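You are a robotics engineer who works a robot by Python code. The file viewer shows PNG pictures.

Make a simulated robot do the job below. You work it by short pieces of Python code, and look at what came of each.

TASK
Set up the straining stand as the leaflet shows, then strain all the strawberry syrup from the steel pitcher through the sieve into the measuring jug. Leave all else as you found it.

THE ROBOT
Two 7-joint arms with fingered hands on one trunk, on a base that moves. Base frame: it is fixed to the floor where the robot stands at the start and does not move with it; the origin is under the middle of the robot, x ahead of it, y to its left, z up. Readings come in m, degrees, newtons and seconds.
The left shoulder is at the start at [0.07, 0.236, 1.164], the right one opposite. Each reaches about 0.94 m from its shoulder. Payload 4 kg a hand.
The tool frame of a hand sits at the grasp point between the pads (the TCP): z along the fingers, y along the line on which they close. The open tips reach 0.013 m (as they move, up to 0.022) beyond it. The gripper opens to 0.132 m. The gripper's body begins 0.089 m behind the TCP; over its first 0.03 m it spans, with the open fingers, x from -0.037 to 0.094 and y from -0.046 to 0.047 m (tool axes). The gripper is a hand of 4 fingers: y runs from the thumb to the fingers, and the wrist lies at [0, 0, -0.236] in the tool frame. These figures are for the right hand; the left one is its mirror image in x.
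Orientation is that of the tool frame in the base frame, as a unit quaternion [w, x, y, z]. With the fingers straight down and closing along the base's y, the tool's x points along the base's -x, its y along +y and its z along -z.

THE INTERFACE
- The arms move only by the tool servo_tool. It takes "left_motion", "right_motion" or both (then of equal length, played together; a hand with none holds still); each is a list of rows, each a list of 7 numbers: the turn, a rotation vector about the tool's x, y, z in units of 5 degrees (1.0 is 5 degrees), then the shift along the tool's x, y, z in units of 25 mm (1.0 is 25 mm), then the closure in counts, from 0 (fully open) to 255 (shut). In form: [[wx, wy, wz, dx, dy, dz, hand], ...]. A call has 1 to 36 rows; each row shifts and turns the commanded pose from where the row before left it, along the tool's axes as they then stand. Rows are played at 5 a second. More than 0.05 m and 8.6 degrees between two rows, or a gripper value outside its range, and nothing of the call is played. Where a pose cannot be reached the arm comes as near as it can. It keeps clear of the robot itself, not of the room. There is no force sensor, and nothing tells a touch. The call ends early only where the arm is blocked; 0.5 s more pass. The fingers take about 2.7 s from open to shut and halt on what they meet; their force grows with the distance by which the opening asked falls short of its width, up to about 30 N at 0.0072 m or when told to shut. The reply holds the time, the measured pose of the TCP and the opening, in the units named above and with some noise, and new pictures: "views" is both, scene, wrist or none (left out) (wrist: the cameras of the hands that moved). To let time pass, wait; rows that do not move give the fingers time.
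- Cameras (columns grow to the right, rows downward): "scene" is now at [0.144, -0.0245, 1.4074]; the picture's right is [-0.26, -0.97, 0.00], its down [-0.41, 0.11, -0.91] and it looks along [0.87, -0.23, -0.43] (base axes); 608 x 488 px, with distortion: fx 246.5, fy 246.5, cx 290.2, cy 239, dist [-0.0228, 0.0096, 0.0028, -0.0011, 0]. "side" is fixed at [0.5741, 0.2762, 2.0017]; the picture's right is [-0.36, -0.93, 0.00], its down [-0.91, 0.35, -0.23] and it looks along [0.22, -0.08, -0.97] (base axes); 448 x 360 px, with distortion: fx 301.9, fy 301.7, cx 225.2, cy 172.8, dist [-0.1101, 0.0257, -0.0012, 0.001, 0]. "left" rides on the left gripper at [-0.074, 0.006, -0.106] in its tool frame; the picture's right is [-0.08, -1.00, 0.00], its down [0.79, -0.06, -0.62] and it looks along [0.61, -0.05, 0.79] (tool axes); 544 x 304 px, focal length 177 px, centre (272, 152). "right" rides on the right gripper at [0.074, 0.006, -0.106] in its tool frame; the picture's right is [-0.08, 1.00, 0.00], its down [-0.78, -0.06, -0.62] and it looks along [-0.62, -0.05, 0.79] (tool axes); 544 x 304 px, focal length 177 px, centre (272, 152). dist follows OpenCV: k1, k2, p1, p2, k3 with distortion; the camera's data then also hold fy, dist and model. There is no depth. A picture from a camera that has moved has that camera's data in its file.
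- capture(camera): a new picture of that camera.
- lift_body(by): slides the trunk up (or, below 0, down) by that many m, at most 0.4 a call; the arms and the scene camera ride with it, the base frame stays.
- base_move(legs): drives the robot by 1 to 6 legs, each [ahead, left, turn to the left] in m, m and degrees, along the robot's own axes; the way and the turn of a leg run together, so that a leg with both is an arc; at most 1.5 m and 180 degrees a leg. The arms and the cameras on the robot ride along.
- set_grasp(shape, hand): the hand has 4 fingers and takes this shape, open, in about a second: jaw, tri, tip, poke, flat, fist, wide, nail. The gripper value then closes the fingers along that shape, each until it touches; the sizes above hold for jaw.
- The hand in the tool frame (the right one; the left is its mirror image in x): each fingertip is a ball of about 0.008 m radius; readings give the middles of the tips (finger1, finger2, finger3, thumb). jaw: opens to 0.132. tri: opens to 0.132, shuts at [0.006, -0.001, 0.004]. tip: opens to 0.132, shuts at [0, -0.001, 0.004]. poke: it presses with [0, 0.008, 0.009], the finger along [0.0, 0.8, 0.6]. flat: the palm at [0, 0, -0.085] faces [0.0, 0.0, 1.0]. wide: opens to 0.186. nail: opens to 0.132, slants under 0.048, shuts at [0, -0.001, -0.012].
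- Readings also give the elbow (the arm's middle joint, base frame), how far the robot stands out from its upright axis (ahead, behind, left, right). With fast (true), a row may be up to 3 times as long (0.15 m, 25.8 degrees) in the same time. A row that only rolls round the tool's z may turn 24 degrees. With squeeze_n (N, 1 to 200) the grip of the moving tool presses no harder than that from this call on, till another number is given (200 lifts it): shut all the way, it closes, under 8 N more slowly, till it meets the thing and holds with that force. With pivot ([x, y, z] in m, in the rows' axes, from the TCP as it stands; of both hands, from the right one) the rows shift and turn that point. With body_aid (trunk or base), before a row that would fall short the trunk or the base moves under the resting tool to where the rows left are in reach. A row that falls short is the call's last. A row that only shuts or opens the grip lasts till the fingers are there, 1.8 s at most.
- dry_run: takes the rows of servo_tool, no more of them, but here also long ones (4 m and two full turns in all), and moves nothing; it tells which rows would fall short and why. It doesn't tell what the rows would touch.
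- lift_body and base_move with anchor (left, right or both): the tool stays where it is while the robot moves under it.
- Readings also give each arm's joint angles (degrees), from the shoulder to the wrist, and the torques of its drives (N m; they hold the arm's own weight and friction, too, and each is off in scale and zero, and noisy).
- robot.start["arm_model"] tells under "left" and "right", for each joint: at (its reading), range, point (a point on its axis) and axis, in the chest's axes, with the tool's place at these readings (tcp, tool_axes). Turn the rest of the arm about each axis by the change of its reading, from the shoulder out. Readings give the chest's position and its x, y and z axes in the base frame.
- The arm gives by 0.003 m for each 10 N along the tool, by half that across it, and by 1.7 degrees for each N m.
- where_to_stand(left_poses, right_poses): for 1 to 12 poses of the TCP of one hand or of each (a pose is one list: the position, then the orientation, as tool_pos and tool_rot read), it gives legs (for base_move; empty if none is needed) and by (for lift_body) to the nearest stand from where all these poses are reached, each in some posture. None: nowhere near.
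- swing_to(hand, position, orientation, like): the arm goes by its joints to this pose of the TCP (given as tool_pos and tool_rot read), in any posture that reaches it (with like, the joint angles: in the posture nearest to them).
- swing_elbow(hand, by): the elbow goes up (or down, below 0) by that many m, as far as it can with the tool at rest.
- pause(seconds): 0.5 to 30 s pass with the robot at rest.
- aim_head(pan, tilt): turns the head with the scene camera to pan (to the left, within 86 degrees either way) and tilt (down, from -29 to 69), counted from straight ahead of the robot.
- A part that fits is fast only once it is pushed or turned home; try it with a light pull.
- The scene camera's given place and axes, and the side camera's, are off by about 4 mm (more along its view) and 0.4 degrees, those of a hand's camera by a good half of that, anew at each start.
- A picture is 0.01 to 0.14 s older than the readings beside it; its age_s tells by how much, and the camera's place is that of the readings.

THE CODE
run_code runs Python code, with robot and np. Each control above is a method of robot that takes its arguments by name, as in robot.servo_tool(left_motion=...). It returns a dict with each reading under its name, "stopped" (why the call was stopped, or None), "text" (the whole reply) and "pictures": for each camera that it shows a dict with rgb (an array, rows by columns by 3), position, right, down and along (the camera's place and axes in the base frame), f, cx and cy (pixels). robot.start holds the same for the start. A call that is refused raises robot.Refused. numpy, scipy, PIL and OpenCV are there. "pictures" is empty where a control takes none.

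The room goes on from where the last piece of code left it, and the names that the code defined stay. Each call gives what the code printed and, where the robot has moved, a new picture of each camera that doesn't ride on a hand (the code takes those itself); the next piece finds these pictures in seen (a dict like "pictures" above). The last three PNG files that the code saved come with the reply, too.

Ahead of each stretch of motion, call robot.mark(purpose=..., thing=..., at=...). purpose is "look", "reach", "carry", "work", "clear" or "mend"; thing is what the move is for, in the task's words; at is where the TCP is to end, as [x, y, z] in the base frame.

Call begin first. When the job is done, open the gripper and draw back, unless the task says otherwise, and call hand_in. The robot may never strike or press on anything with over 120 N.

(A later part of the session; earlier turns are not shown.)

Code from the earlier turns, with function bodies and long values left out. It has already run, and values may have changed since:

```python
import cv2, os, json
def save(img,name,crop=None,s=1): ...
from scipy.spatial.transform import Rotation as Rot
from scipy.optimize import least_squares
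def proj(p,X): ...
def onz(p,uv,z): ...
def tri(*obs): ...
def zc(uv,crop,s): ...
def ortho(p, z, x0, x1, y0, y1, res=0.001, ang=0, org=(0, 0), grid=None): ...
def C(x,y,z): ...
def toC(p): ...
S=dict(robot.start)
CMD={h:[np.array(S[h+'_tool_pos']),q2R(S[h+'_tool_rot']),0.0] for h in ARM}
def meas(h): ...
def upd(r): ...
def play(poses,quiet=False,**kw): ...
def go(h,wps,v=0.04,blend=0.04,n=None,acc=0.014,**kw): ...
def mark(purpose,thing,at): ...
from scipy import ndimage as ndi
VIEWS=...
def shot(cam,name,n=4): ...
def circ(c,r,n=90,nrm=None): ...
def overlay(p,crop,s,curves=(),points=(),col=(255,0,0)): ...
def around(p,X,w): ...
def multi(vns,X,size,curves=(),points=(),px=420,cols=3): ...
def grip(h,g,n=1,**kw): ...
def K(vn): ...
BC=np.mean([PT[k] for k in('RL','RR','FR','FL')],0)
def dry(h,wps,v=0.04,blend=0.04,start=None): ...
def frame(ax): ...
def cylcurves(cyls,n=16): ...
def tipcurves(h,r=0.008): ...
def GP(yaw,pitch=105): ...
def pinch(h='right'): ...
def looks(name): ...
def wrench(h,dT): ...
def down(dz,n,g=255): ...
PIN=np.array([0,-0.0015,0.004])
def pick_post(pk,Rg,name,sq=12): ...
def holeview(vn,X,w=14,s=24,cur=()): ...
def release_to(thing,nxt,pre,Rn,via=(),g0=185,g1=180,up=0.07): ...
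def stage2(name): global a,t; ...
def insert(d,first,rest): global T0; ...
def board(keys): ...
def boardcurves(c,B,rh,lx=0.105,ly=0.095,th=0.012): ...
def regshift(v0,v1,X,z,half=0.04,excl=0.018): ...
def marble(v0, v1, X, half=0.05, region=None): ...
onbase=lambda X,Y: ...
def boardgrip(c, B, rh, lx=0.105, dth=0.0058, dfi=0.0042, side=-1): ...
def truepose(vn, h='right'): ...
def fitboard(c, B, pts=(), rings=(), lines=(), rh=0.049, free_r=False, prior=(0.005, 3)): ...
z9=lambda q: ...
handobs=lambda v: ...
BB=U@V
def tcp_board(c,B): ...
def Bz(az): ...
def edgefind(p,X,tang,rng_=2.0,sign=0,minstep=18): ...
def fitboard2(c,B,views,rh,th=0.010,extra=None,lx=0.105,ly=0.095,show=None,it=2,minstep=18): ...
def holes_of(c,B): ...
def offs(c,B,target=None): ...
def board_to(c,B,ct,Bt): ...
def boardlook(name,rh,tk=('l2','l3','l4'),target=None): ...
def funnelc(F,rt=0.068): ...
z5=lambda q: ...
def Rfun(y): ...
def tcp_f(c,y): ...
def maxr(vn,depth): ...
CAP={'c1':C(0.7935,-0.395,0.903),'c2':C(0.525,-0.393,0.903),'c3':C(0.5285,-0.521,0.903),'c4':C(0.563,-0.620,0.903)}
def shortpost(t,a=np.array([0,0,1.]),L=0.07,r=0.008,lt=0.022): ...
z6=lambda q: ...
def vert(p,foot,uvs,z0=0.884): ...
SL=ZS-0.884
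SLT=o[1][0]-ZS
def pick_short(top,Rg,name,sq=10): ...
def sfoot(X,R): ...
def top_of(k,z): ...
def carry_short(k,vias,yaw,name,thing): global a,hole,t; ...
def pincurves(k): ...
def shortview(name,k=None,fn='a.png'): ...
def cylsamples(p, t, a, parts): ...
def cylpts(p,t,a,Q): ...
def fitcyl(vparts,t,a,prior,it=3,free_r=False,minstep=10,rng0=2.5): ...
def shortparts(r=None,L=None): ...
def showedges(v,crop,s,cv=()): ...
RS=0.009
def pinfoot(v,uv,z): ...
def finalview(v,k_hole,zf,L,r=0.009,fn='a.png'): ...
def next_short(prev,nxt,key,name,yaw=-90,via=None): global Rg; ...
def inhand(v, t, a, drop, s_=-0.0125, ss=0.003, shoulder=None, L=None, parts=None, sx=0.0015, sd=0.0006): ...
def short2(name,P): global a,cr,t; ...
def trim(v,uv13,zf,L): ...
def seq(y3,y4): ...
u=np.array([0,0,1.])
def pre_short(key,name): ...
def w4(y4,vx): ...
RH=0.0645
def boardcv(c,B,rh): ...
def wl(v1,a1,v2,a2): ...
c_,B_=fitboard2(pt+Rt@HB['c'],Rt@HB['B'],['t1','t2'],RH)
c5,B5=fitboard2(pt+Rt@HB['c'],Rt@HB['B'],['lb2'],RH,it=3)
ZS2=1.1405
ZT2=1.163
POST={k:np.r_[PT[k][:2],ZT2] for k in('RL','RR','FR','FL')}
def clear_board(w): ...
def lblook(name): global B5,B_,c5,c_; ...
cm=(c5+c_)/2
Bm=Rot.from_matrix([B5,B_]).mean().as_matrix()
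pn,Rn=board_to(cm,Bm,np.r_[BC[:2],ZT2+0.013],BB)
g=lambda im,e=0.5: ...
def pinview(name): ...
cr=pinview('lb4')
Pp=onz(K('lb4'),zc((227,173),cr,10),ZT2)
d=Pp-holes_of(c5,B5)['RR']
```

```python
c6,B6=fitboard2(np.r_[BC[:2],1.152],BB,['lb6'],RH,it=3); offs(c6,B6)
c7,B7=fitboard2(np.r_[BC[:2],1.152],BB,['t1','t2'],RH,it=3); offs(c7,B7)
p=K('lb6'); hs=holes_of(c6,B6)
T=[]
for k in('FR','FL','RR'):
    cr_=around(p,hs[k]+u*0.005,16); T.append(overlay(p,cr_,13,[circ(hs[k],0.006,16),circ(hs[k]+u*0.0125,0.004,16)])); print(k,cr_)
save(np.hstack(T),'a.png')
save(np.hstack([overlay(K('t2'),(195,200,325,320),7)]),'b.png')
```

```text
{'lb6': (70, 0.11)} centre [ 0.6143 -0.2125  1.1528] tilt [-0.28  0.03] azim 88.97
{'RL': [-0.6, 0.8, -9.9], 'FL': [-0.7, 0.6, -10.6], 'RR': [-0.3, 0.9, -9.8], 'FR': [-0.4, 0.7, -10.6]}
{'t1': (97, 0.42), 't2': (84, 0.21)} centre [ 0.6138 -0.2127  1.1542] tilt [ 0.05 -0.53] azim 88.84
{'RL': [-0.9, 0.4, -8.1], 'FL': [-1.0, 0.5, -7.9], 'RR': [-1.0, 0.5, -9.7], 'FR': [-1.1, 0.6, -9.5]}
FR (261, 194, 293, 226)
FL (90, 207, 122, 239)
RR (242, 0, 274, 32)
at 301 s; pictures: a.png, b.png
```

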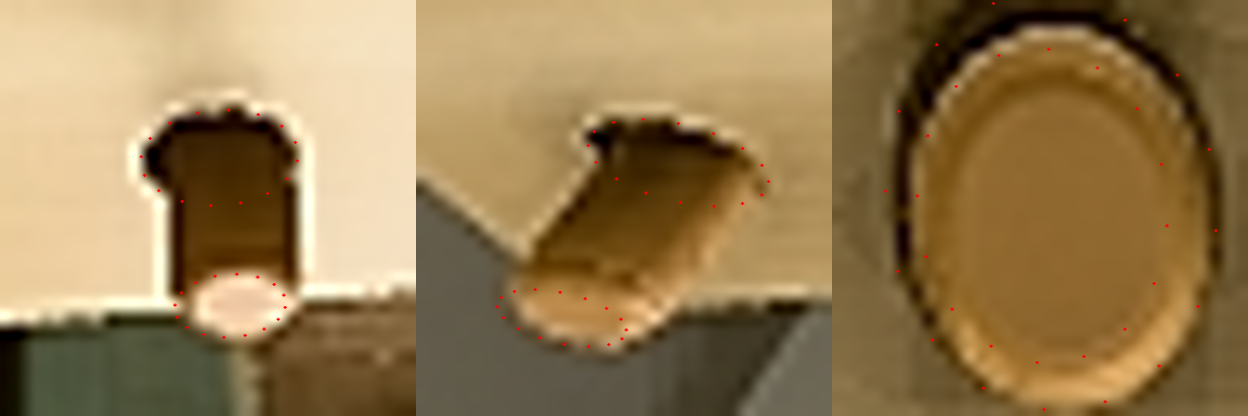

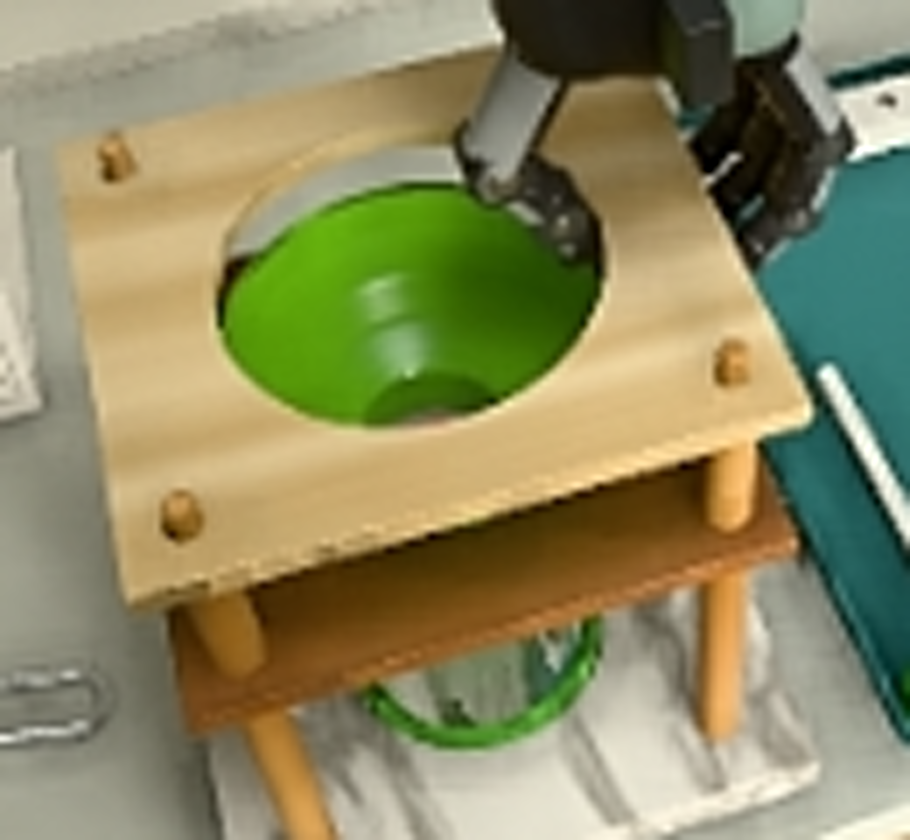

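```python
ZL=1.1528; ZT2=1.165
print(list(VIEWS.keys())); print({k:toC(v) for k,v in CAP.items()})
def vis(X,maxd=0.45):
    o=[]
    for vn,(cam,_) in VIEWS.items():
        if cam!='right': continue
        p=K(vn); d=(X-p['position']); dep=d@p['along']
        if dep<0.03: continue
        uv=proj(p,X)[0]
        if 10<uv[0]<534 and 8<uv[1]<235 and np.linalg.norm(d)<maxd: o.append((round(float(np.linalg.norm(d)),3),vn))
    return sorted(o)
for k in CAP: print(k,vis(CAP[k])[:14])
```

```text
['sd0', 'sc0', 'sc2', 'r0', 'r1', 'r2', 'lf', 'sd1', 'sc1', 'l1', 'r3', 'r4', 'r5', 'r6', 't1', 't2', 'r7', 'sd2', 'sc3', 'r8', 'r9', 'r10', 'r11', 'r12', 'r13', 'sd3', 'sc4', 'r14', 'r15', 'r16', 'r17', 'r18', 'r19', 'r20', 'r21', 'r22', 'r23', 'r24', 'r25', 'r26', 'r27', 'r28', 'r29', 'sc5', 'sd5', 'r30', 'p2a', 'p2b', 'r31', 'r32', 'r33', 'r34', 'p3a', 'p3b', 'r35', 'r36', 'r37', 'r38', 'p4a', 'p4b', 'r39', 'r40', 'r41', 'r42', 'r43', 'r44', 'r45', 'r46', 'sc6', 'sd6', 'r47', 'r48', 'r49', 'r50', 'r51', 'r52', 'r53', 'r54', 'sc7', 'sd7', 'r55', 'r56', 'r57', 'r58', 'r59', 'r60', 'sc8', 'sd8', 's1a', 's1b', 'r61', 'r62', 'r63', 'r64', 's2a', 's2b', 'r65', 'r66', 'r67', 'r68', 's3p', 's3a', 's3b', 's3h', 's3i', 's3j', 's4p', 's4a', 's4b', 's4h', 's4i', 's4j', 'lb0', 'lb1', 'lb2', 'pt1', 'pt2', 'lb3', 'lb4', 'lb5', 'lb6']
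{'c1': array([ 0.7935, -0.395 ,  0.903 ]), 'c2': array([ 0.525, -0.393,  0.903]), 'c3': array([ 0.5285, -0.521 ,  0.903 ]), 'c4': array([ 0.563, -0.62 ,  0.903])}
c1 [(0.252, 'r15'), (0.252, 'r16'), (0.277, 'p2b'), (0.278, 'p2a'), (0.304, 'lb2'), (0.31, 'lb0'), (0.31, 'p3a'), (0.31, 'p3b'), (0.311, 'r5'), (0.314, 'r60'), (0.323, 's2a'), (0.324, 's2b'), (0.338, 'r30'), (0.343, 'r7')]
c2 [(0.163, 's1a'), (0.163, 's1b'), (0.204, 's2b'), (0.205, 's2a'), (0.214, 'r60'), (0.245, 'r64'), (0.268, 'lb1'), (0.288, 's3b'), (0.289, 's3a'), (0.299, 'lb2'), (0.302, 'lb0'), (0.317, 's3p'), (0.337, 'r53'), (0.358, 'r52')]
c3 [(0.129, 's2a'), (0.129, 's2b'), (0.182, 's3b'), (0.184, 's3a'), (0.186, 'lb1'), (0.226, 's3p'), (0.229, 'lb2'), (0.234, 'lb0'), (0.302, 'r3'), (0.302, 'r4'), (0.349, 'r2'), (0.374, 'r49'), (0.392, 'r53'), (0.394, 'r46')]
c4 [(0.126, 's3b'), (0.128, 's3a'), (0.213, 'r3'), (0.213, 'r4'), (0.265, 'r47'), (0.265, 'r48'), (0.27, 'r2'), (0.285, 'r49'), (0.31, 'r46'), (0.337, 's4b'), (0.338, 's4a'), (0.362, 's4p'), (0.445, 'r53')]
at 301 s; pictures: none, as the robot has not moved
```

```python
def capcv(X,r=0.0105,h=0.024): return [circ(np.r_[X[:2],0.884],r,20),circ(np.r_[X[:2],0.884+h],r-0.003,14)]
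save(g(multi(['s1a','s2a','r60','r64','s3a','lb0'],CAP['c2']-u*0.007,0.045,capcv(CAP['c2']),px=420),0.75),'a.png')
save(g(multi(['s2a','s3a','lb1','lb0','lb2','r3'],CAP['c3']-u*0.007,0.04,capcv(CAP['c3']),px=420),0.75),'b.png')
save(g(np.vstack([multi(['s3a','r3','r47'],CAP['c4']-u*0.007,0.04,capcv(CAP['c4']),px=420),multi(['r15','p2a','r60'],CAP['c1']-u*0.007,0.04,capcv(CAP['c1']),px=420)]),0.75),'c.png')
```

```text
at 301 s; pictures: a.png, b.png, c.png
```

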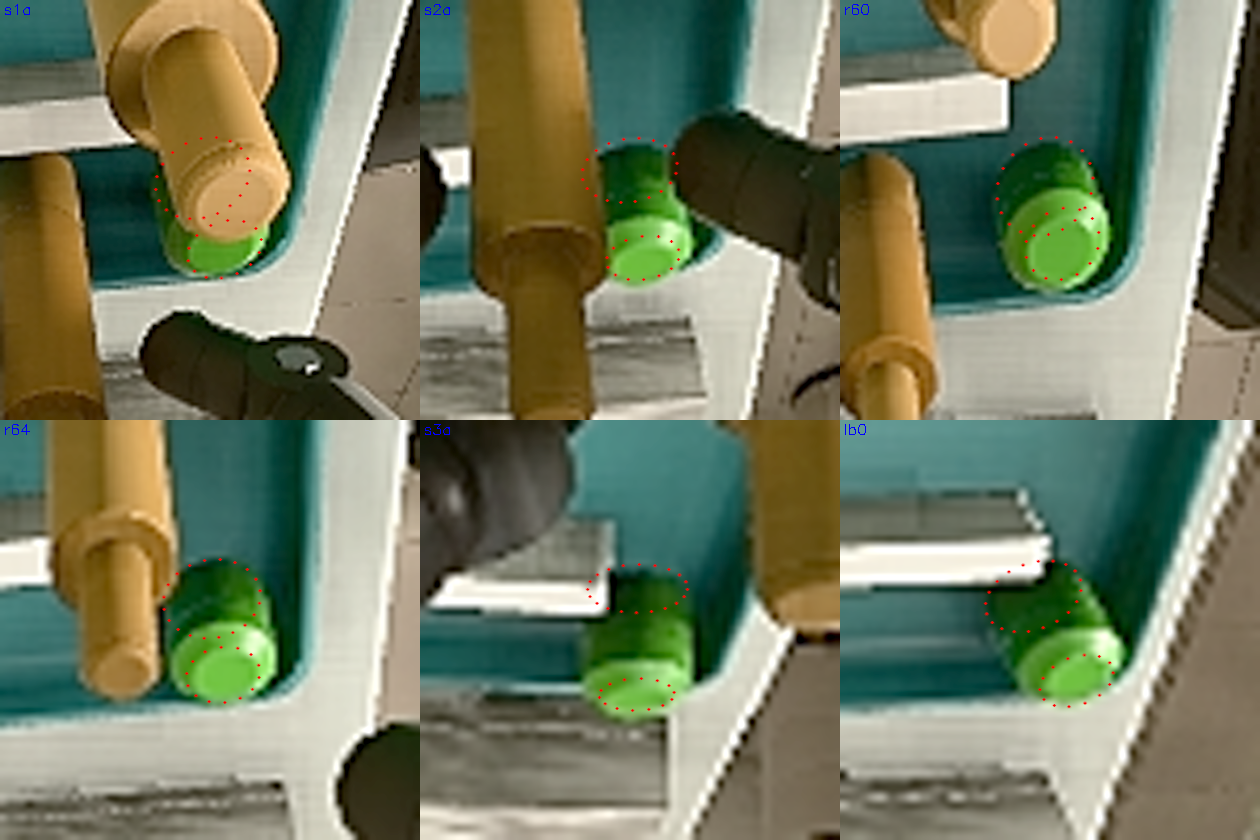

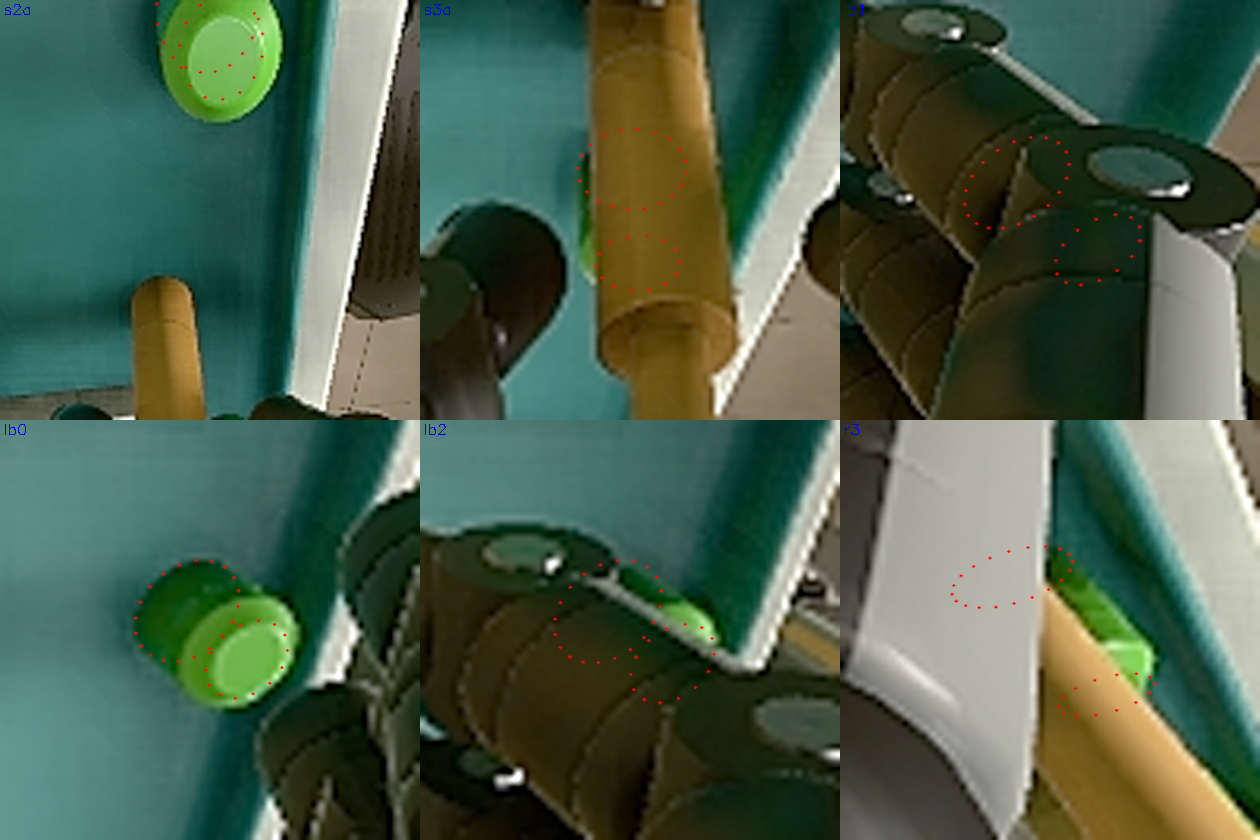

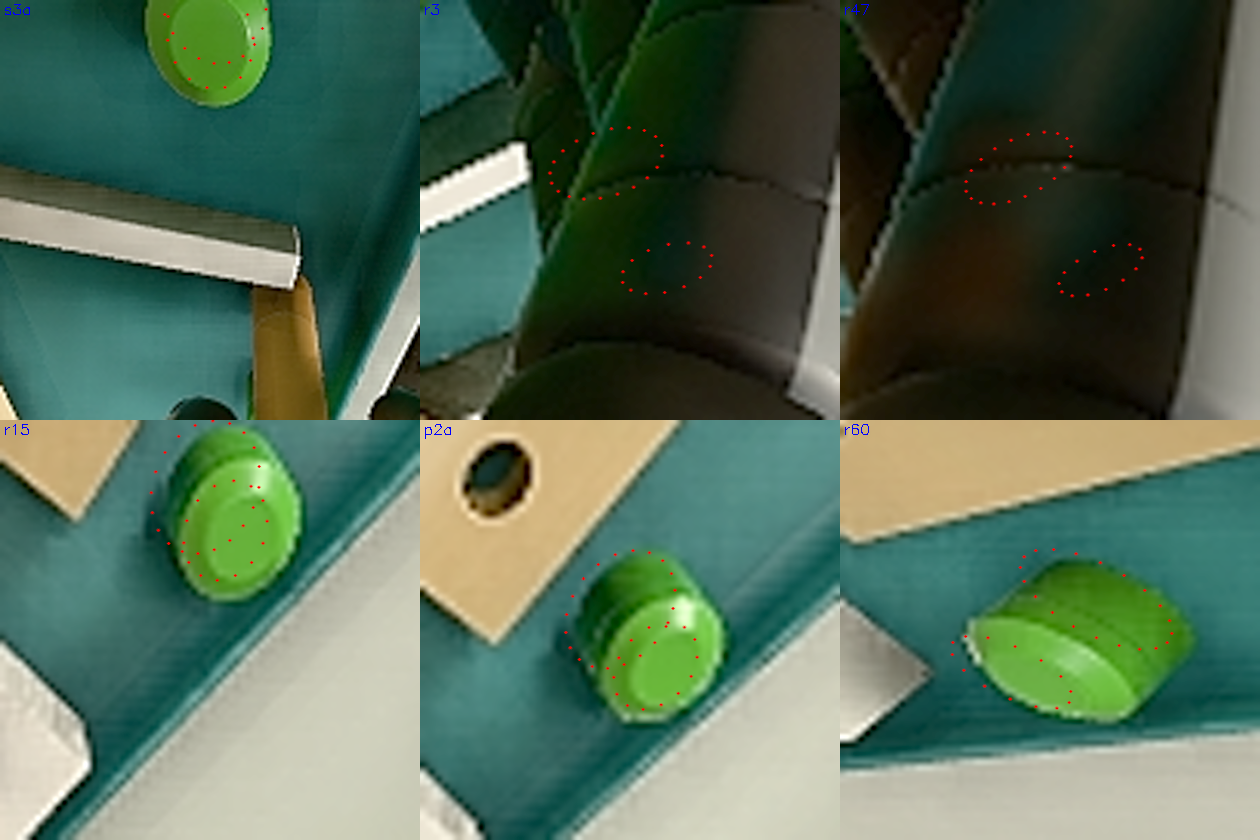

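```python
from scipy.spatial import ConvexHull
CR=dict(r=0.0105,h1=0.0205,h=0.024,r2=0.007)
def capring(f,a,cr_=None,n=72):
    cr_=cr_ or CR; F=frame(a); return np.vstack([circ(f,cr_['r'],n,F),circ(f+a*cr_['h1'],cr_['r'],n,F),circ(f+a*cr_['h'],cr_['r2'],n,F)])
def gmap(p):
    if 'gm' not in p:
        im=ndi.gaussian_filter(p['rgb'].astype(float),(0.4,0.4,0)); p['gm']=im[...,1]-np.maximum(im[...,2],0.0)*0.75-im[...,0]*0.35; p['sm']=im
    return p['gm']
def hull(p,f,a,cr_=None):
    U=proj(p,capring(f,a,cr_)); H=ConvexHull(U); return U[H.vertices],H.equations
def capedges(p,f,a,rng_=3.0,n=48):
    gm=gmap(p); V,eq=hull(p,f,a); V=np.vstack([V,V[:1]]); s=np.r_[0,np.cumsum(np.linalg.norm(np.diff(V,axis=0),axis=1))]; out=[]; Hh,W=gm.shape
    for q in np.linspace(0,s[-1],n,endpoint=False):
        x=np.array([np.interp(q,s,V[:,k]) for k in(0,1)]); nn=eq[np.argmax(eq[:,:2]@x+eq[:,2]),:2]
        if not(4<x[0]<W-5 and 4<x[1]<Hh-5): continue
        w=np.arange(-rng_-2,rng_+2.01,0.1); XY=(x+w[:,None]*nn)[:,::-1].T; v=ndi.map_coordinates(gm,XY,order=1,mode='nearest'); lum=ndi.map_coordinates(p['sm'][...,1],XY,order=1,mode='nearest')
        r_=v/(lum+12); ins=np.median(r_[:15]); outs=np.median(r_[-12:])
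        if ins<0.3 or ins-outs<0.2: continue
        th=(ins+outs)/2; i=np.where((r_[:-1]>=th)&(r_[1:]<th))[0]
        if len(i)!=1: continue
        out.append((x+w[i[0]]*nn,lum[-5],lum[8]))
    return out
def fitcap(vs,f,a=None,free=False,prior=None,it=3,rng0=4,dark=0,lean=False):
    a=np.array([0,0,1.]) if a is None else a; cr_=dict(CR)
    for k in range(it):
        E={v:np.array([e[0] for e in capedges(K(v),f,a,rng0 if k==0 else 1.5) if e[1]>dark]) for v in vs}; cams={v:K(v) for v in vs}; F=frame(a)
        def un(x):
            b=F@np.r_[x[3],x[4],1]; return x[:3],b/np.linalg.norm(b),({q:CR[q]+x[5+i] for i,q in enumerate(CR)} if free else CR)
        def fn(x,det=False):
            f_,a_,c_=un(x); res={}
            for v,U in E.items():
                if len(U): eq=hull(cams[v],f_,a_,c_)[1]; res[v]=(U@eq[:,:2].T+eq[:,2]).max(1)/0.35
            if det: return res
            rr=np.concatenate(list(res.values())); rr=np.sign(rr)*np.sqrt(np.log1p(rr**2))*0.6
            return np.r_[rr,x[5:]/0.002,prior(f_,a_) if prior else np.r_[(f_[2]-0.884)/0.0005,a_[:2]/0.002]]
        s=least_squares(fn,np.r_[f,np.zeros(6)],x_scale=[0.001]*3+[0.02]*2+[0.001]*4,diff_step=None); f,a,cr_=un(s.x)
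    print({v:(len(r),round(float(np.median(r)*0.35),2),round(float(np.median(np.abs(r))*0.35),2)) for v,r in fn(s.x,True).items()},toC(f),{k:round(v,4) for k,v in cr_.items()} if free else '')
    fitcap.last=E; return f,a
def capcv2(f,a): F=frame(a); return [circ(f,CR['r'],24,F),circ(f+a*CR['h1'],CR['r'],24,F),circ(f+a*CR['h'],CR['r2'],16,F)]
CF={k:np.r_[v[:2],0.884] for k,v in CAP.items()}
for k,vs in(('c2',['r60','r64','lb0','s3a']),('c3',['lb0','s2a']),('c4',['lb0','lb2','s3a']),('c1',['r15','p2a','r60'])):
    CF[k],_=fitcap(vs,CF[k],free=True)
T=[]
for z in(0.884,0.892,0.900):
    T.append(np.hstack([g(ortho(K(v),z,0.47,0.59,-0.45,-0.33,0.0004,11,(0,0),0.02),0.7) for v in('r60','r64','lb0','s3p')]))
save(np.vstack(T),'a.png')
```

```text
{'r60': (31, 0.13, 0.44), 'r64': (36, 0.12, 0.5), 'lb0': (41, -0.55, 0.9), 's3a': (35, -0.06, 0.68)} [ 0.5249 -0.3921  0.8844] {'r': np.float64(0.0104), 'h1': np.float64(0.0209), 'h': np.float64(0.0249), 'r2': np.float64(0.0066)}
{'lb0': (34, -0.05, 0.12), 's2a': (10, 0.04, 0.09)} [ 0.528  -0.5204  0.8842] {'r': np.float64(0.0107), 'h1': np.float64(0.0229), 'h': np.float64(0.024), 'r2': np.float64(0.007)}
{'lb0': (26, -0.03, 0.2), 'lb2': (25, 0.35, 0.42), 's3a': (16, -0.14, 0.23)} [ 0.5627 -0.6197  0.8837] {'r': np.float64(0.0115), 'h1': np.float64(0.0195), 'h': np.float64(0.024), 'r2': np.float64(0.007)}
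{'r15': (28, 0.18, 0.48), 'p2a': (38, 0.01, 0.18), 'r60': (43, -0.01, 0.26)} [ 0.7915 -0.3919  0.884 ] {'r': np.float64(0.0111), 'h1': np.float64(0.0217), 'h': np.float64(0.0248), 'r2': np.float64(0.0074)}
at 301 s; pictures: a.png
```

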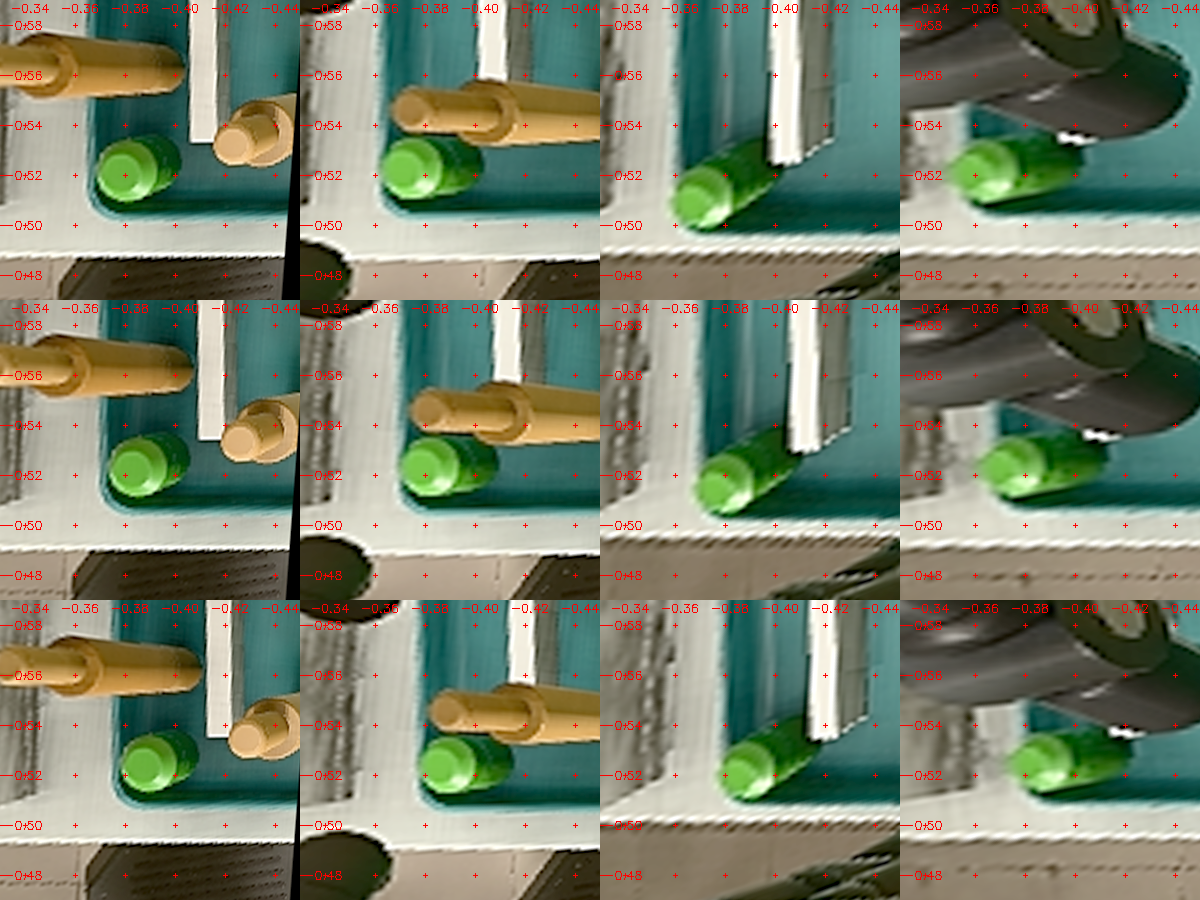

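```python
CR.update(r=0.011,h1=0.0212,h=0.0245,r2=0.007)
pc,Rc,_=CMD['right']; Rg=GP(-72); pk=np.r_[CF['c1'][:2],0.901]; pre=pk-Rg@PIN+u*0.05
w=[(pc+u*0.05,Rc,135),(C(0.70,-0.41,1.20),GP(-35,98),135),(pre+C(0,-0.015,0.11),Rg,135),(pre,Rg,135)]
if dry('right',w+[(pre-u*0.05,Rg)],blend=0.035):
    mark('clear','light board',pc+u*0.05); grip('right',135,1)
    mark('reach','first green cap',pre); go('right',w,blend=0.035)
    r=upd(robot.set_grasp(shape='tip',hand='right')); CMD['right'][2]=0
    looks('c1p'); CF['c1'],_=fitcap(['c1p'],CF['c1'])
    save(g(overlay(K('c1p'),(150,0,390,170),5,capcv2(CF['c1'],u)),0.8),'a.png')
    c7,B7=fitboard2(np.r_[BC[:2],1.152],BB,['t1','t2'],RH,it=3); offs(c7,B7)
    save(multi(['t1','t2'],c7,0.16,boardcv(c7,B7,RH),px=560),'b.png')
```

```text
20 rows: every row is in reach
open 0.0613 [[0.0237, 0.0381, 0.0049], [0.0007, 0.0388, 0.0048], [-0.0228, 0.0392, 0.0048], [-0.0001, -0.0398, 0.0033]] t 302.0
right C pos [ 0.789  -0.3903  0.9553] err mm [-1.6  3.   0.4] rot err [ 0.1 -0.3  0.1] open 0.0614 q [92.2, 31.4, -128.4, 52.1, -58.0, 38.5, -73.1] t 306.1
{'c1p': (41, -0.01, 0.2)} [ 0.7921 -0.3924  0.884 ] 
{'t1': (124, 0.29), 't2': (81, 0.19)} centre [ 0.614  -0.2129  1.1549] tilt [-0.28 -1.01] azim 89.25
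{'RL': [-1.3, 0.8, -6.2], 'FL': [-1.4, -0.2, -6.9], 'RR': [-0.2, 0.9, -9.2], 'FR': [-0.3, -0.0, -9.9]}
at 307 s; pictures: scene, side, a.png, b.png
```

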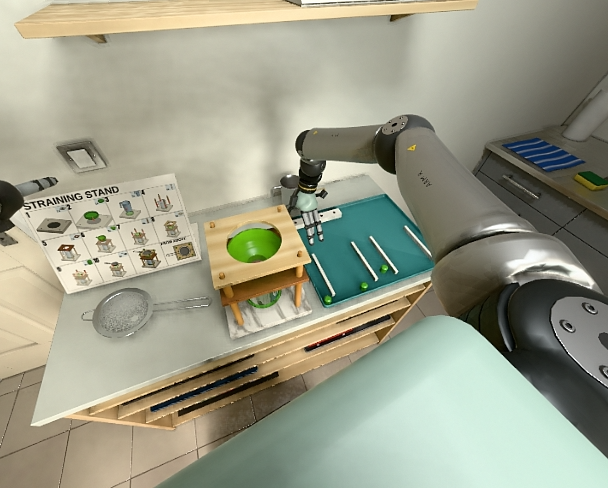

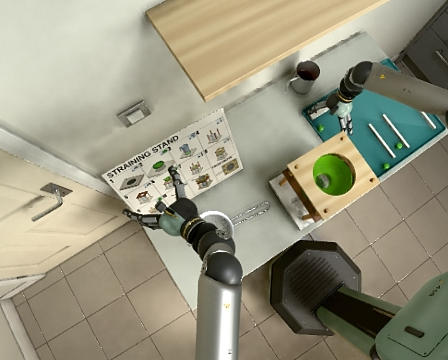

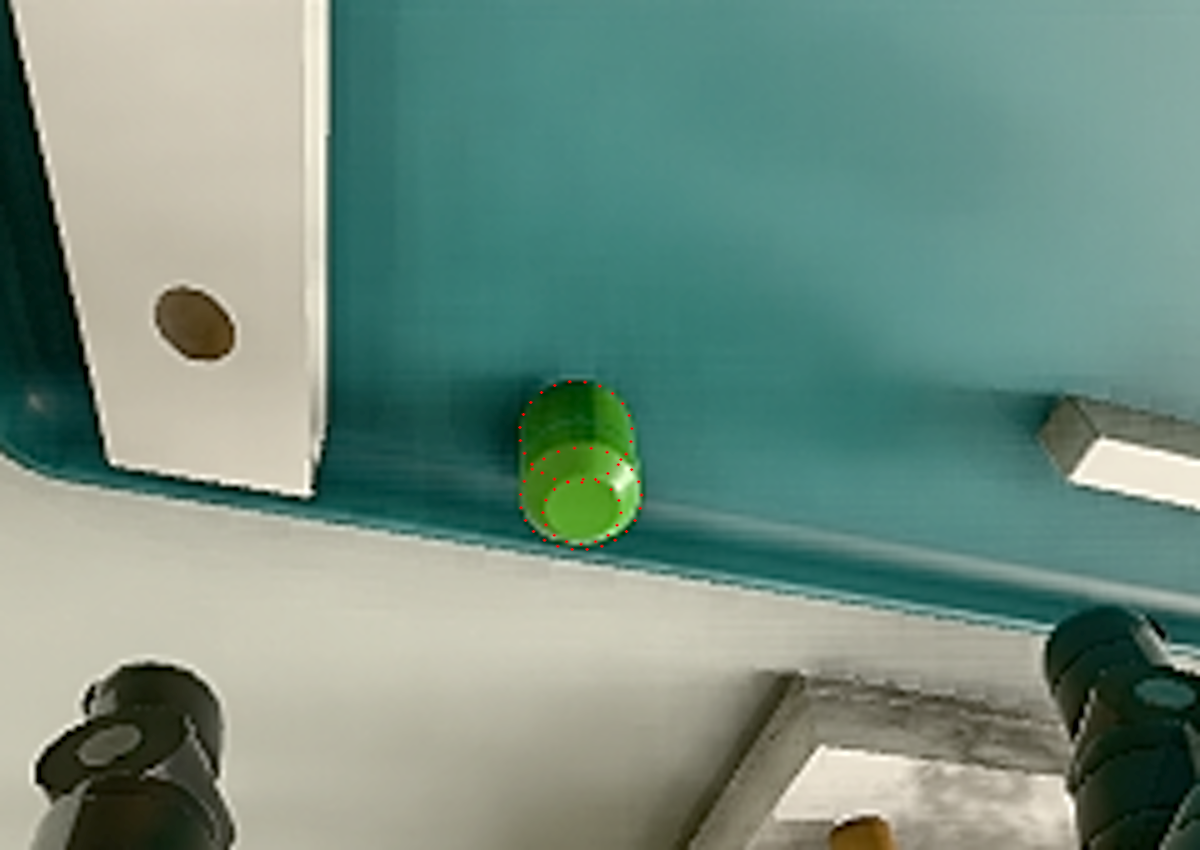

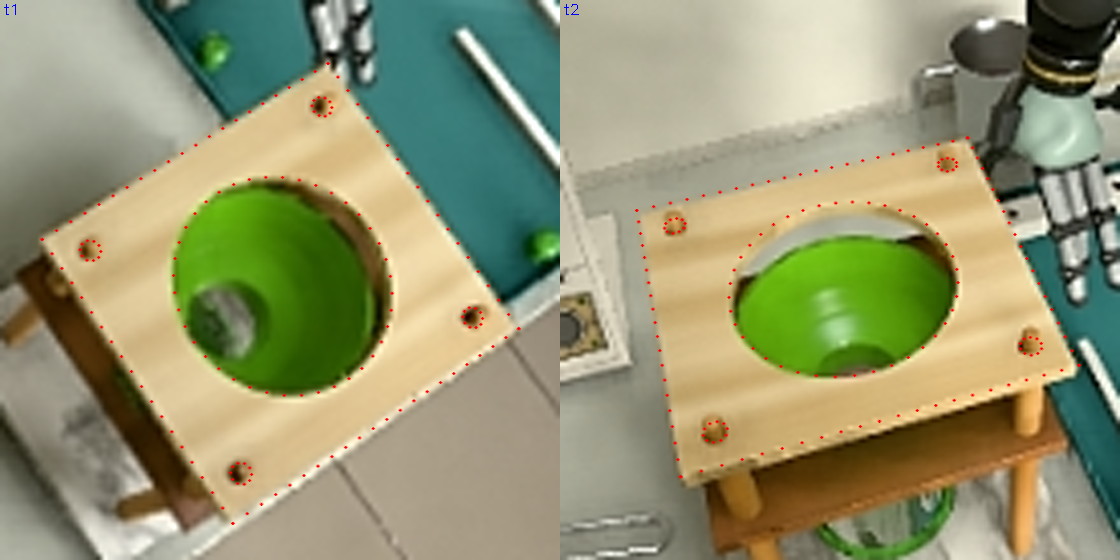

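```python
def cap_down(key,z,name,g1=188):
    pk=np.r_[CF[key][:2],z]; e=meas('right')[0]-CMD['right'][0]; tg=pk-Rg@PIN-0.5*e*[1,1,0]
    go('right',[(tg+u*0.025,Rg,170 if CMD['right'][2]<170 else CMD['right'][2]),(tg,Rg,g1)],v=0.012 if CMD['right'][2]>100 else 0.006,acc=0.006)
    shot('right',name,3); f,_=fitcap([name],CF[key],dark=25); pt,Rt=meas('right')
    print('cap-pinch in tool',np.round(Rt.T@(np.r_[f[:2],pinch()[2]]-pinch())*1000,1),'pinch z %.4f'%pinch()[2],S['right_fingertips'])
    save(g(overlay(K(name),(205,70,345,190),8,capcv2(f,u)+tipcurves('right')),0.7),'a.png'); return f
f=cap_down('c1',0.901,'c1a')
```

```text
right C pos [ 0.7956 -0.395   0.9112] err mm [3.6 0.2 6.3] rot err [ 0.5 -1.3 -0.2] open 0.0402 q [86.1, 28.6, -129.0, 44.9, -53.2, 39.7, -73.8] t 309.3
{'c1a': (43, -0.42, 0.42)} [ 0.792  -0.3926  0.8835] 
cap-pinch in tool [-2.2  7.6  0.8] pinch z 0.9068 [[0.0233, 0.1015, -0.0126], [-0.0003, 0.0235, 0.0051], [-0.0224, 0.1028, -0.0125], [0.0005, -0.0337, 0.0037]]
at 309 s; pictures: scene, side, a.png
```

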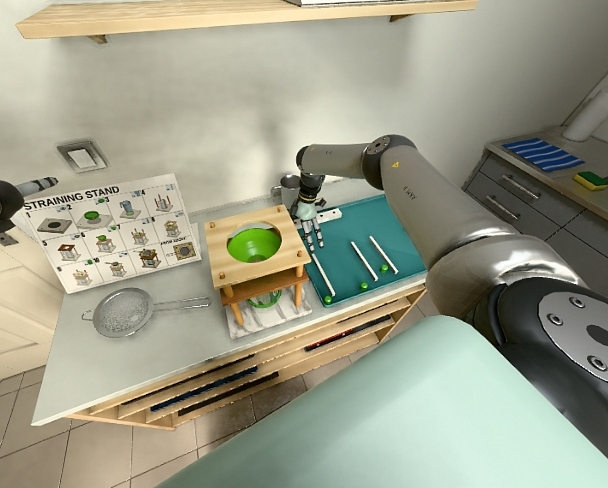

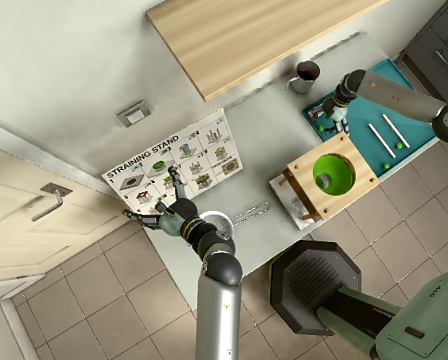

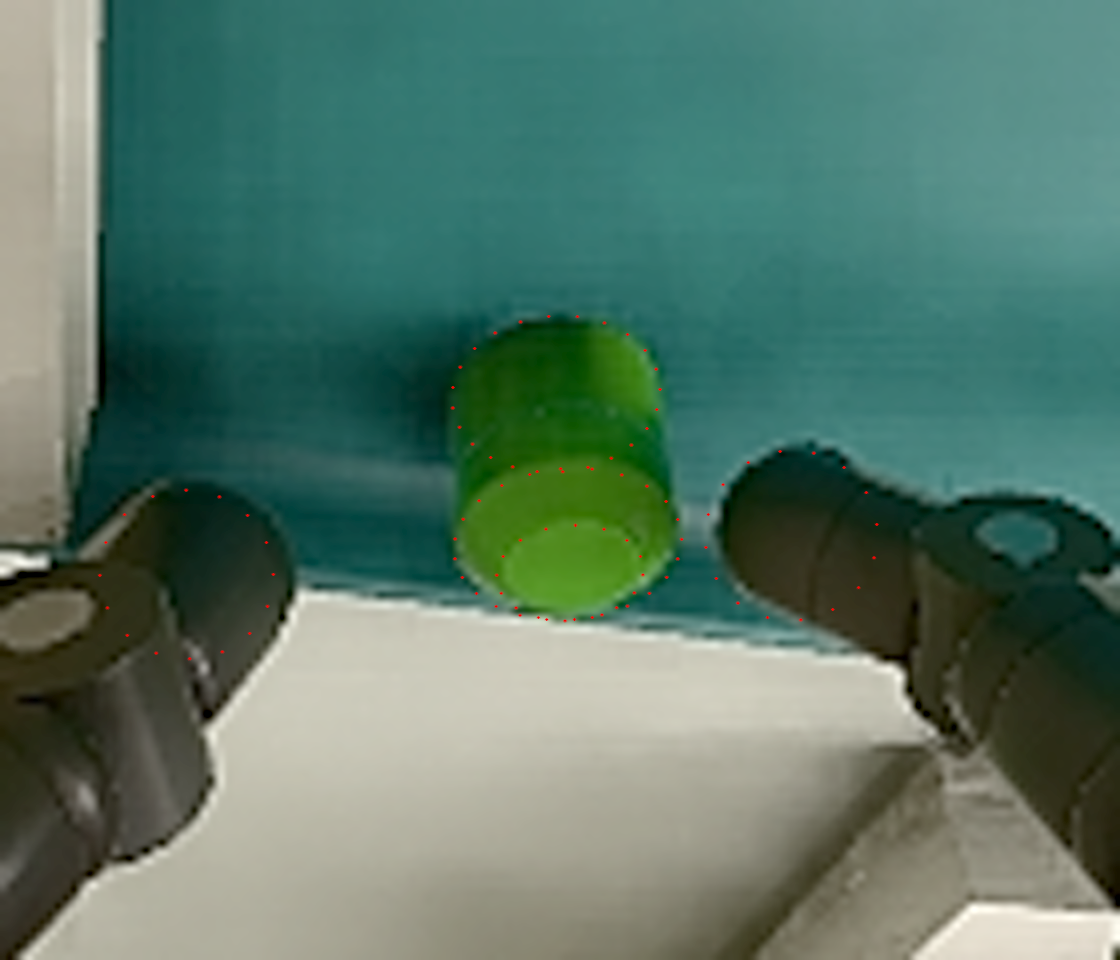

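```python
print(S['right_joint torques'])
# rack corner in two views
shot('right','c1b',3)
save(g(overlay(K('c1b'),(120,40,340,240),5),0.7),'a.png')
save(g(overlay(K('c1p'),(120,0,340,200),5),0.8),'b.png')
```

```text
[15.98, -0.24, 2.18, -0.07, -0.66, -0.22, 0.13]
at 309 s; pictures: a.png, b.png
```

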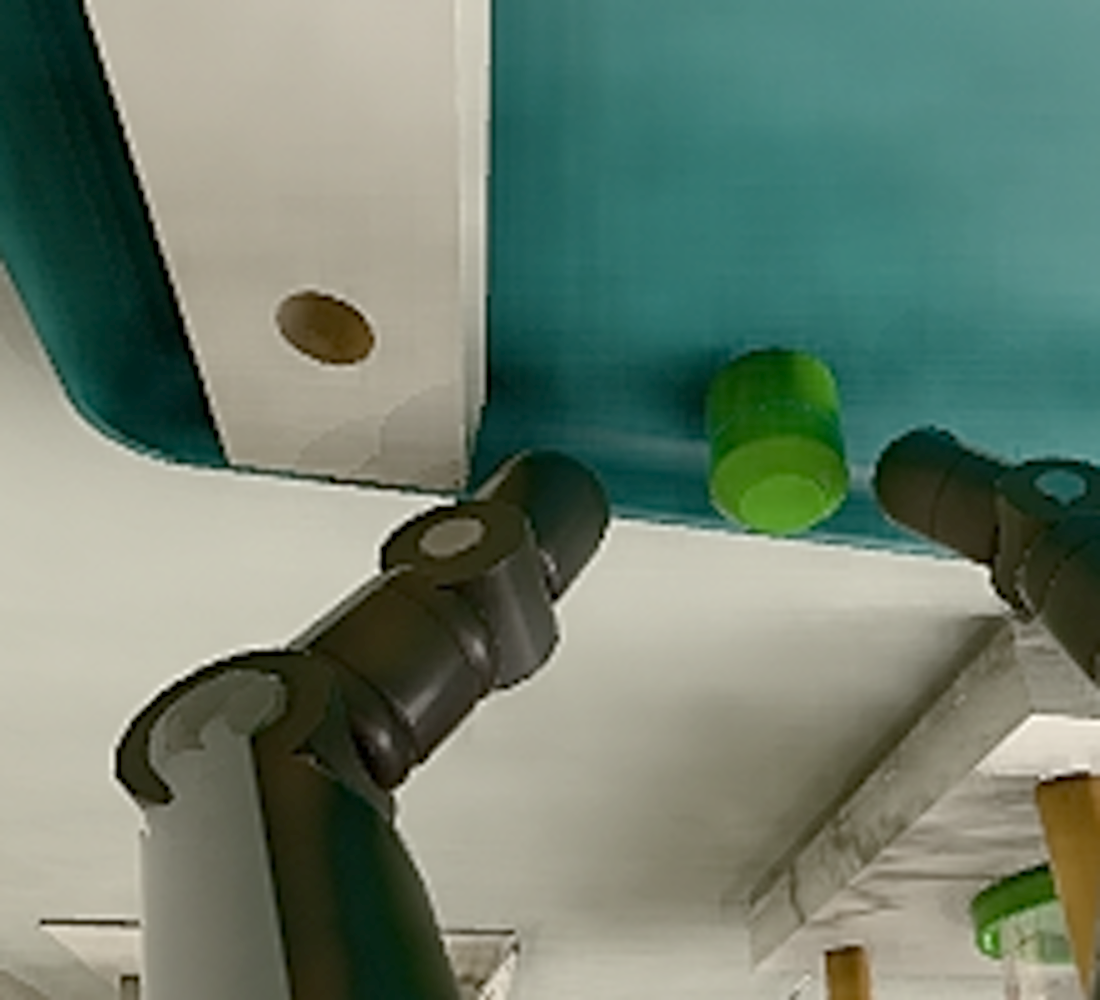

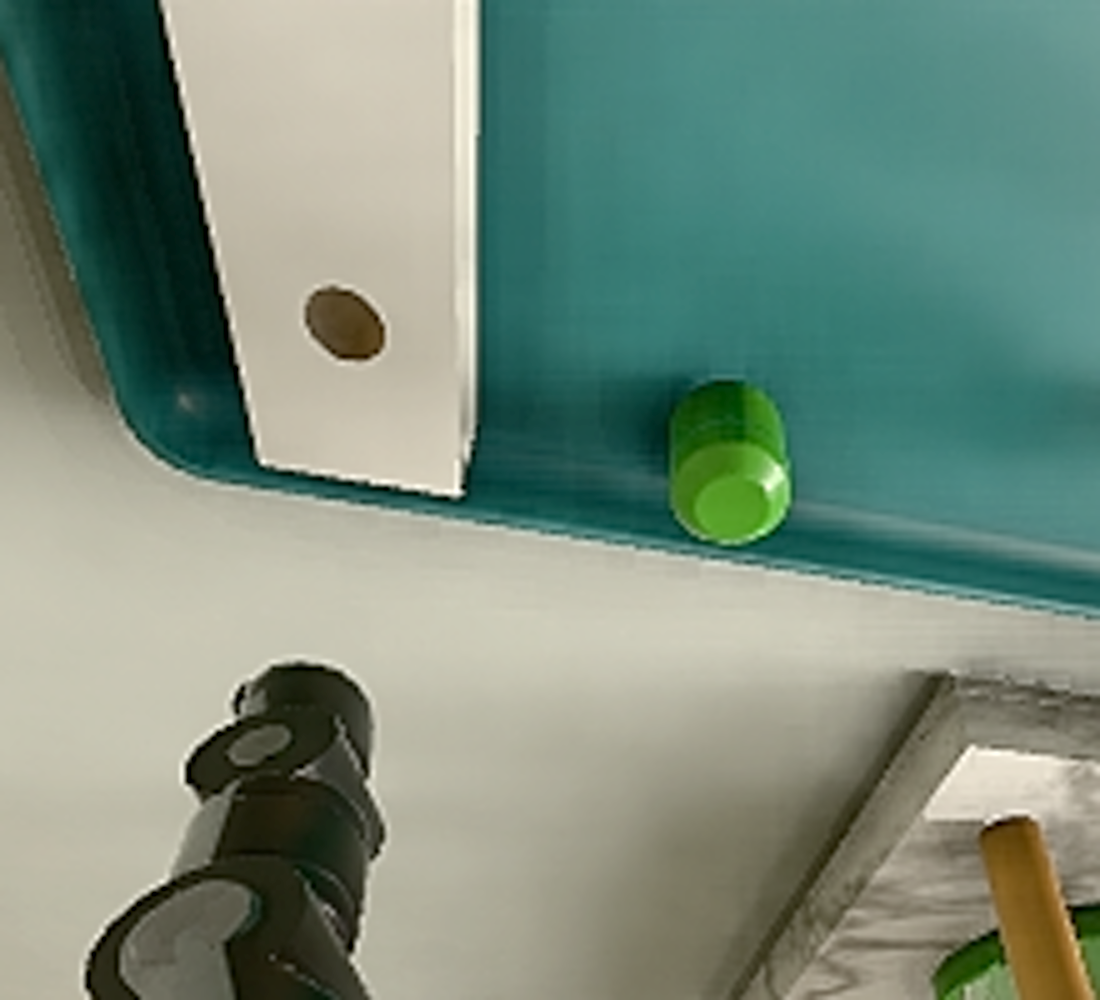

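```python
A_=K('c1p'); B2=K('c1b')
X,e=tri((A_,zc((461,496),(120,0),5)),(B2,zc((468,495),(120,40),5))); print('rack corner',toC(X),e)
X,e=tri((A_,zc((260,463),(120,0),5)),(B2,zc((230,462),(120,40),5))); print('rack rear corner',toC(X),e)
X,e=tri((A_,zc((345,323),(120,0),5)),(B2,zc((325,328),(120,40),5))); print('rack hole',toC(X),e)
for z in(0.89,0.895,0.90,0.905): print(z,toC(onz(A_,zc([(560,533),(900,587)],(120,0),5),z))[:,:2].round(4).tolist(),toC(onz(B2,zc([(640,521),(930,554)],(120,40),5),z))[:,:2].round(4).tolist())
pt,Rt=meas('right'); print(np.round(toC(pt+np.array(S['right_fingertips'])@Rt.T),4))
```

```text
rack corner [ 0.8384 -0.3848  0.9066] [array([0.4, 0.1]), array([-0.5, -0. ])]
rack rear corner [ 0.871  -0.3833  0.9048] [array([0.3, 0.1]), array([-0.4, -0.1])]
rack hole [ 0.8549 -0.4115  0.9056] [array([0.2, 0.1]), array([-0.3, -0.1])]
0.89 [[0.8216, -0.3668], [0.7461, -0.3668]] [[0.81, -0.3639], [0.7524, -0.365]]
0.895 [[0.8215, -0.3708], [0.7486, -0.3708]] [[0.8107, -0.3699], [0.7558, -0.3709]]
0.9 [[0.8215, -0.3748], [0.751, -0.3748]] [[0.8114, -0.3759], [0.7592, -0.3769]]
0.905 [[0.8215, -0.3788], [0.7535, -0.3789]] [[0.8121, -0.3819], [0.7626, -0.3828]]
[[ 0.7078 -0.4517  0.9199]
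 [ 0.7727 -0.401   0.907 ]
 [ 0.6927 -0.4102  0.9318]
 [ 0.8272 -0.3838  0.9066]]
at 309 s; pictures: none, as the robot has not moved
```

```python
pc,Rc,_=CMD['right']; mark('mend','first green cap',pc)
T0=np.array(S['right_joint torques'])
play({'right':[(pc+u*0.008,Rc,188),(pc+u*0.014,Rc,190),(pc+u*0.014,Rc,192),(pc+u*0.014,Rc,192)]})
print(S['right_fingertips'],wrench('right',T0-np.array(S['right_joint torques'])))
shot('right','c1c',3); f,_=fitcap(['c1c'],CF['c1'],dark=25); pt,Rt=meas('right')
print('cap-pinch in tool',np.round(Rt.T@(np.r_[f[:2],pinch()[2]]-pinch())*1000,1),'pinch z %.4f'%pinch()[2])
save(g(overlay(K('c1c'),(205,70,345,190),6,capcv2(f,u)+tipcurves('right')),0.7),'a.png')
```

```text
right C pos [ 0.7911 -0.3955  0.9194] err mm [-0.9 -0.4  0.5] rot err [-0.  -0.2  0.1] open 0.031 q [87.5, 29.1, -129.1, 46.8, -54.8, 39.6, -73.7] t 311.0
[[0.0226, 0.103, -0.0122], [-0.0006, 0.024, 0.0056], [-0.0231, 0.1023, -0.0121], [0.0001, -0.0267, 0.0043]] [ 3.6247  0.3371 10.5097]
{'c1c': (44, -0.28, 0.33)} [ 0.796  -0.3901  0.8837] 
cap-pinch in tool [-2.  -5.3  0.3] pinch z 0.9146
at 311 s; pictures: scene, side, a.png
```

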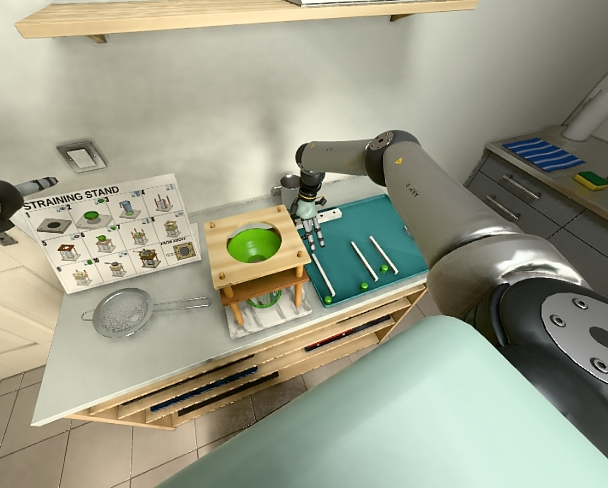

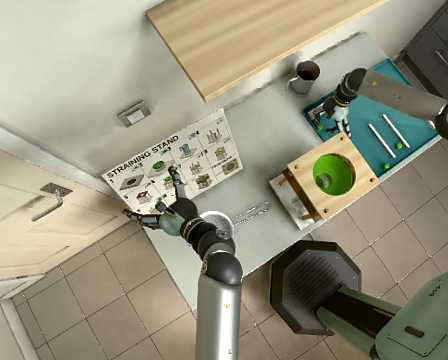

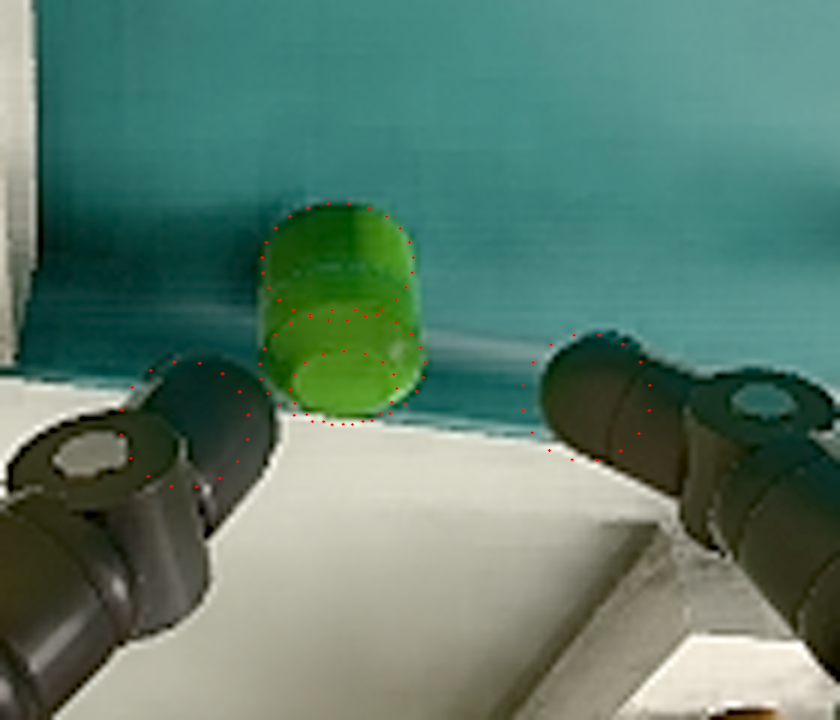

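```python
print('rack corner now',toC(onz(K('c1c'),zc((16,370),(205,70),6),0.9062)))
CF['c1']=f; pc,Rc,_=CMD['right']; d=np.r_[f[:2],0.9015]-pinch()-Rc[:,1]*0.0015
T0=np.array(S['right_joint torques'])
play({'right':[(pc+d*[0.8,0.8,0],Rc,197),(pc+d*[1,1,0.1],Rc,197),(pc+d*[1,1,0.4],Rc,197),(pc+d*[1,1,0.75],Rc,197),(pc+d,Rc,197)]})
def capcheck(key,name):
    shot('right',name,3); f,_=fitcap([name],CF[key],dark=25); pt,Rt=meas('right')
    print('cap-pinch in tool',np.round(Rt.T@(np.r_[f[:2],pinch()[2]]-pinch())*1000,1),'pinch z %.4f'%pinch()[2],S['right_fingertips'],'force',wrench('right',np.array(S['right_joint torques'])-T0))
    save(g(overlay(K(name),(205,70,345,190),6,capcv2(f,u)+tipcurves('right')),0.7),'a.png'); return f
f=capcheck('c1','c1d')
```

```text
rack corner now [ 0.8373 -0.3838  0.9062]
right C pos [ 0.7994 -0.3889  0.9105] err mm [1.6 2.2 4.8] rot err [ 0.4 -0.9  0. ] open 0.0292 q [85.7, 26.5, -130.1, 42.1, -53.4, 41.9, -73.9] t 312.5
{'c1d': (43, -0.38, 0.39)} [ 0.7959 -0.3902  0.8836] 
cap-pinch in tool [ 1.2  3.8 -0.2] pinch z 0.9066 [[0.0226, 0.103, -0.0122], [0.0, 0.0227, 0.0051], [-0.0231, 0.1023, -0.0121], [-0.0001, -0.0232, 0.003]] force [ 0.5966  0.6807 10.7929]
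at 312 s; pictures: scene, side, a.png
```

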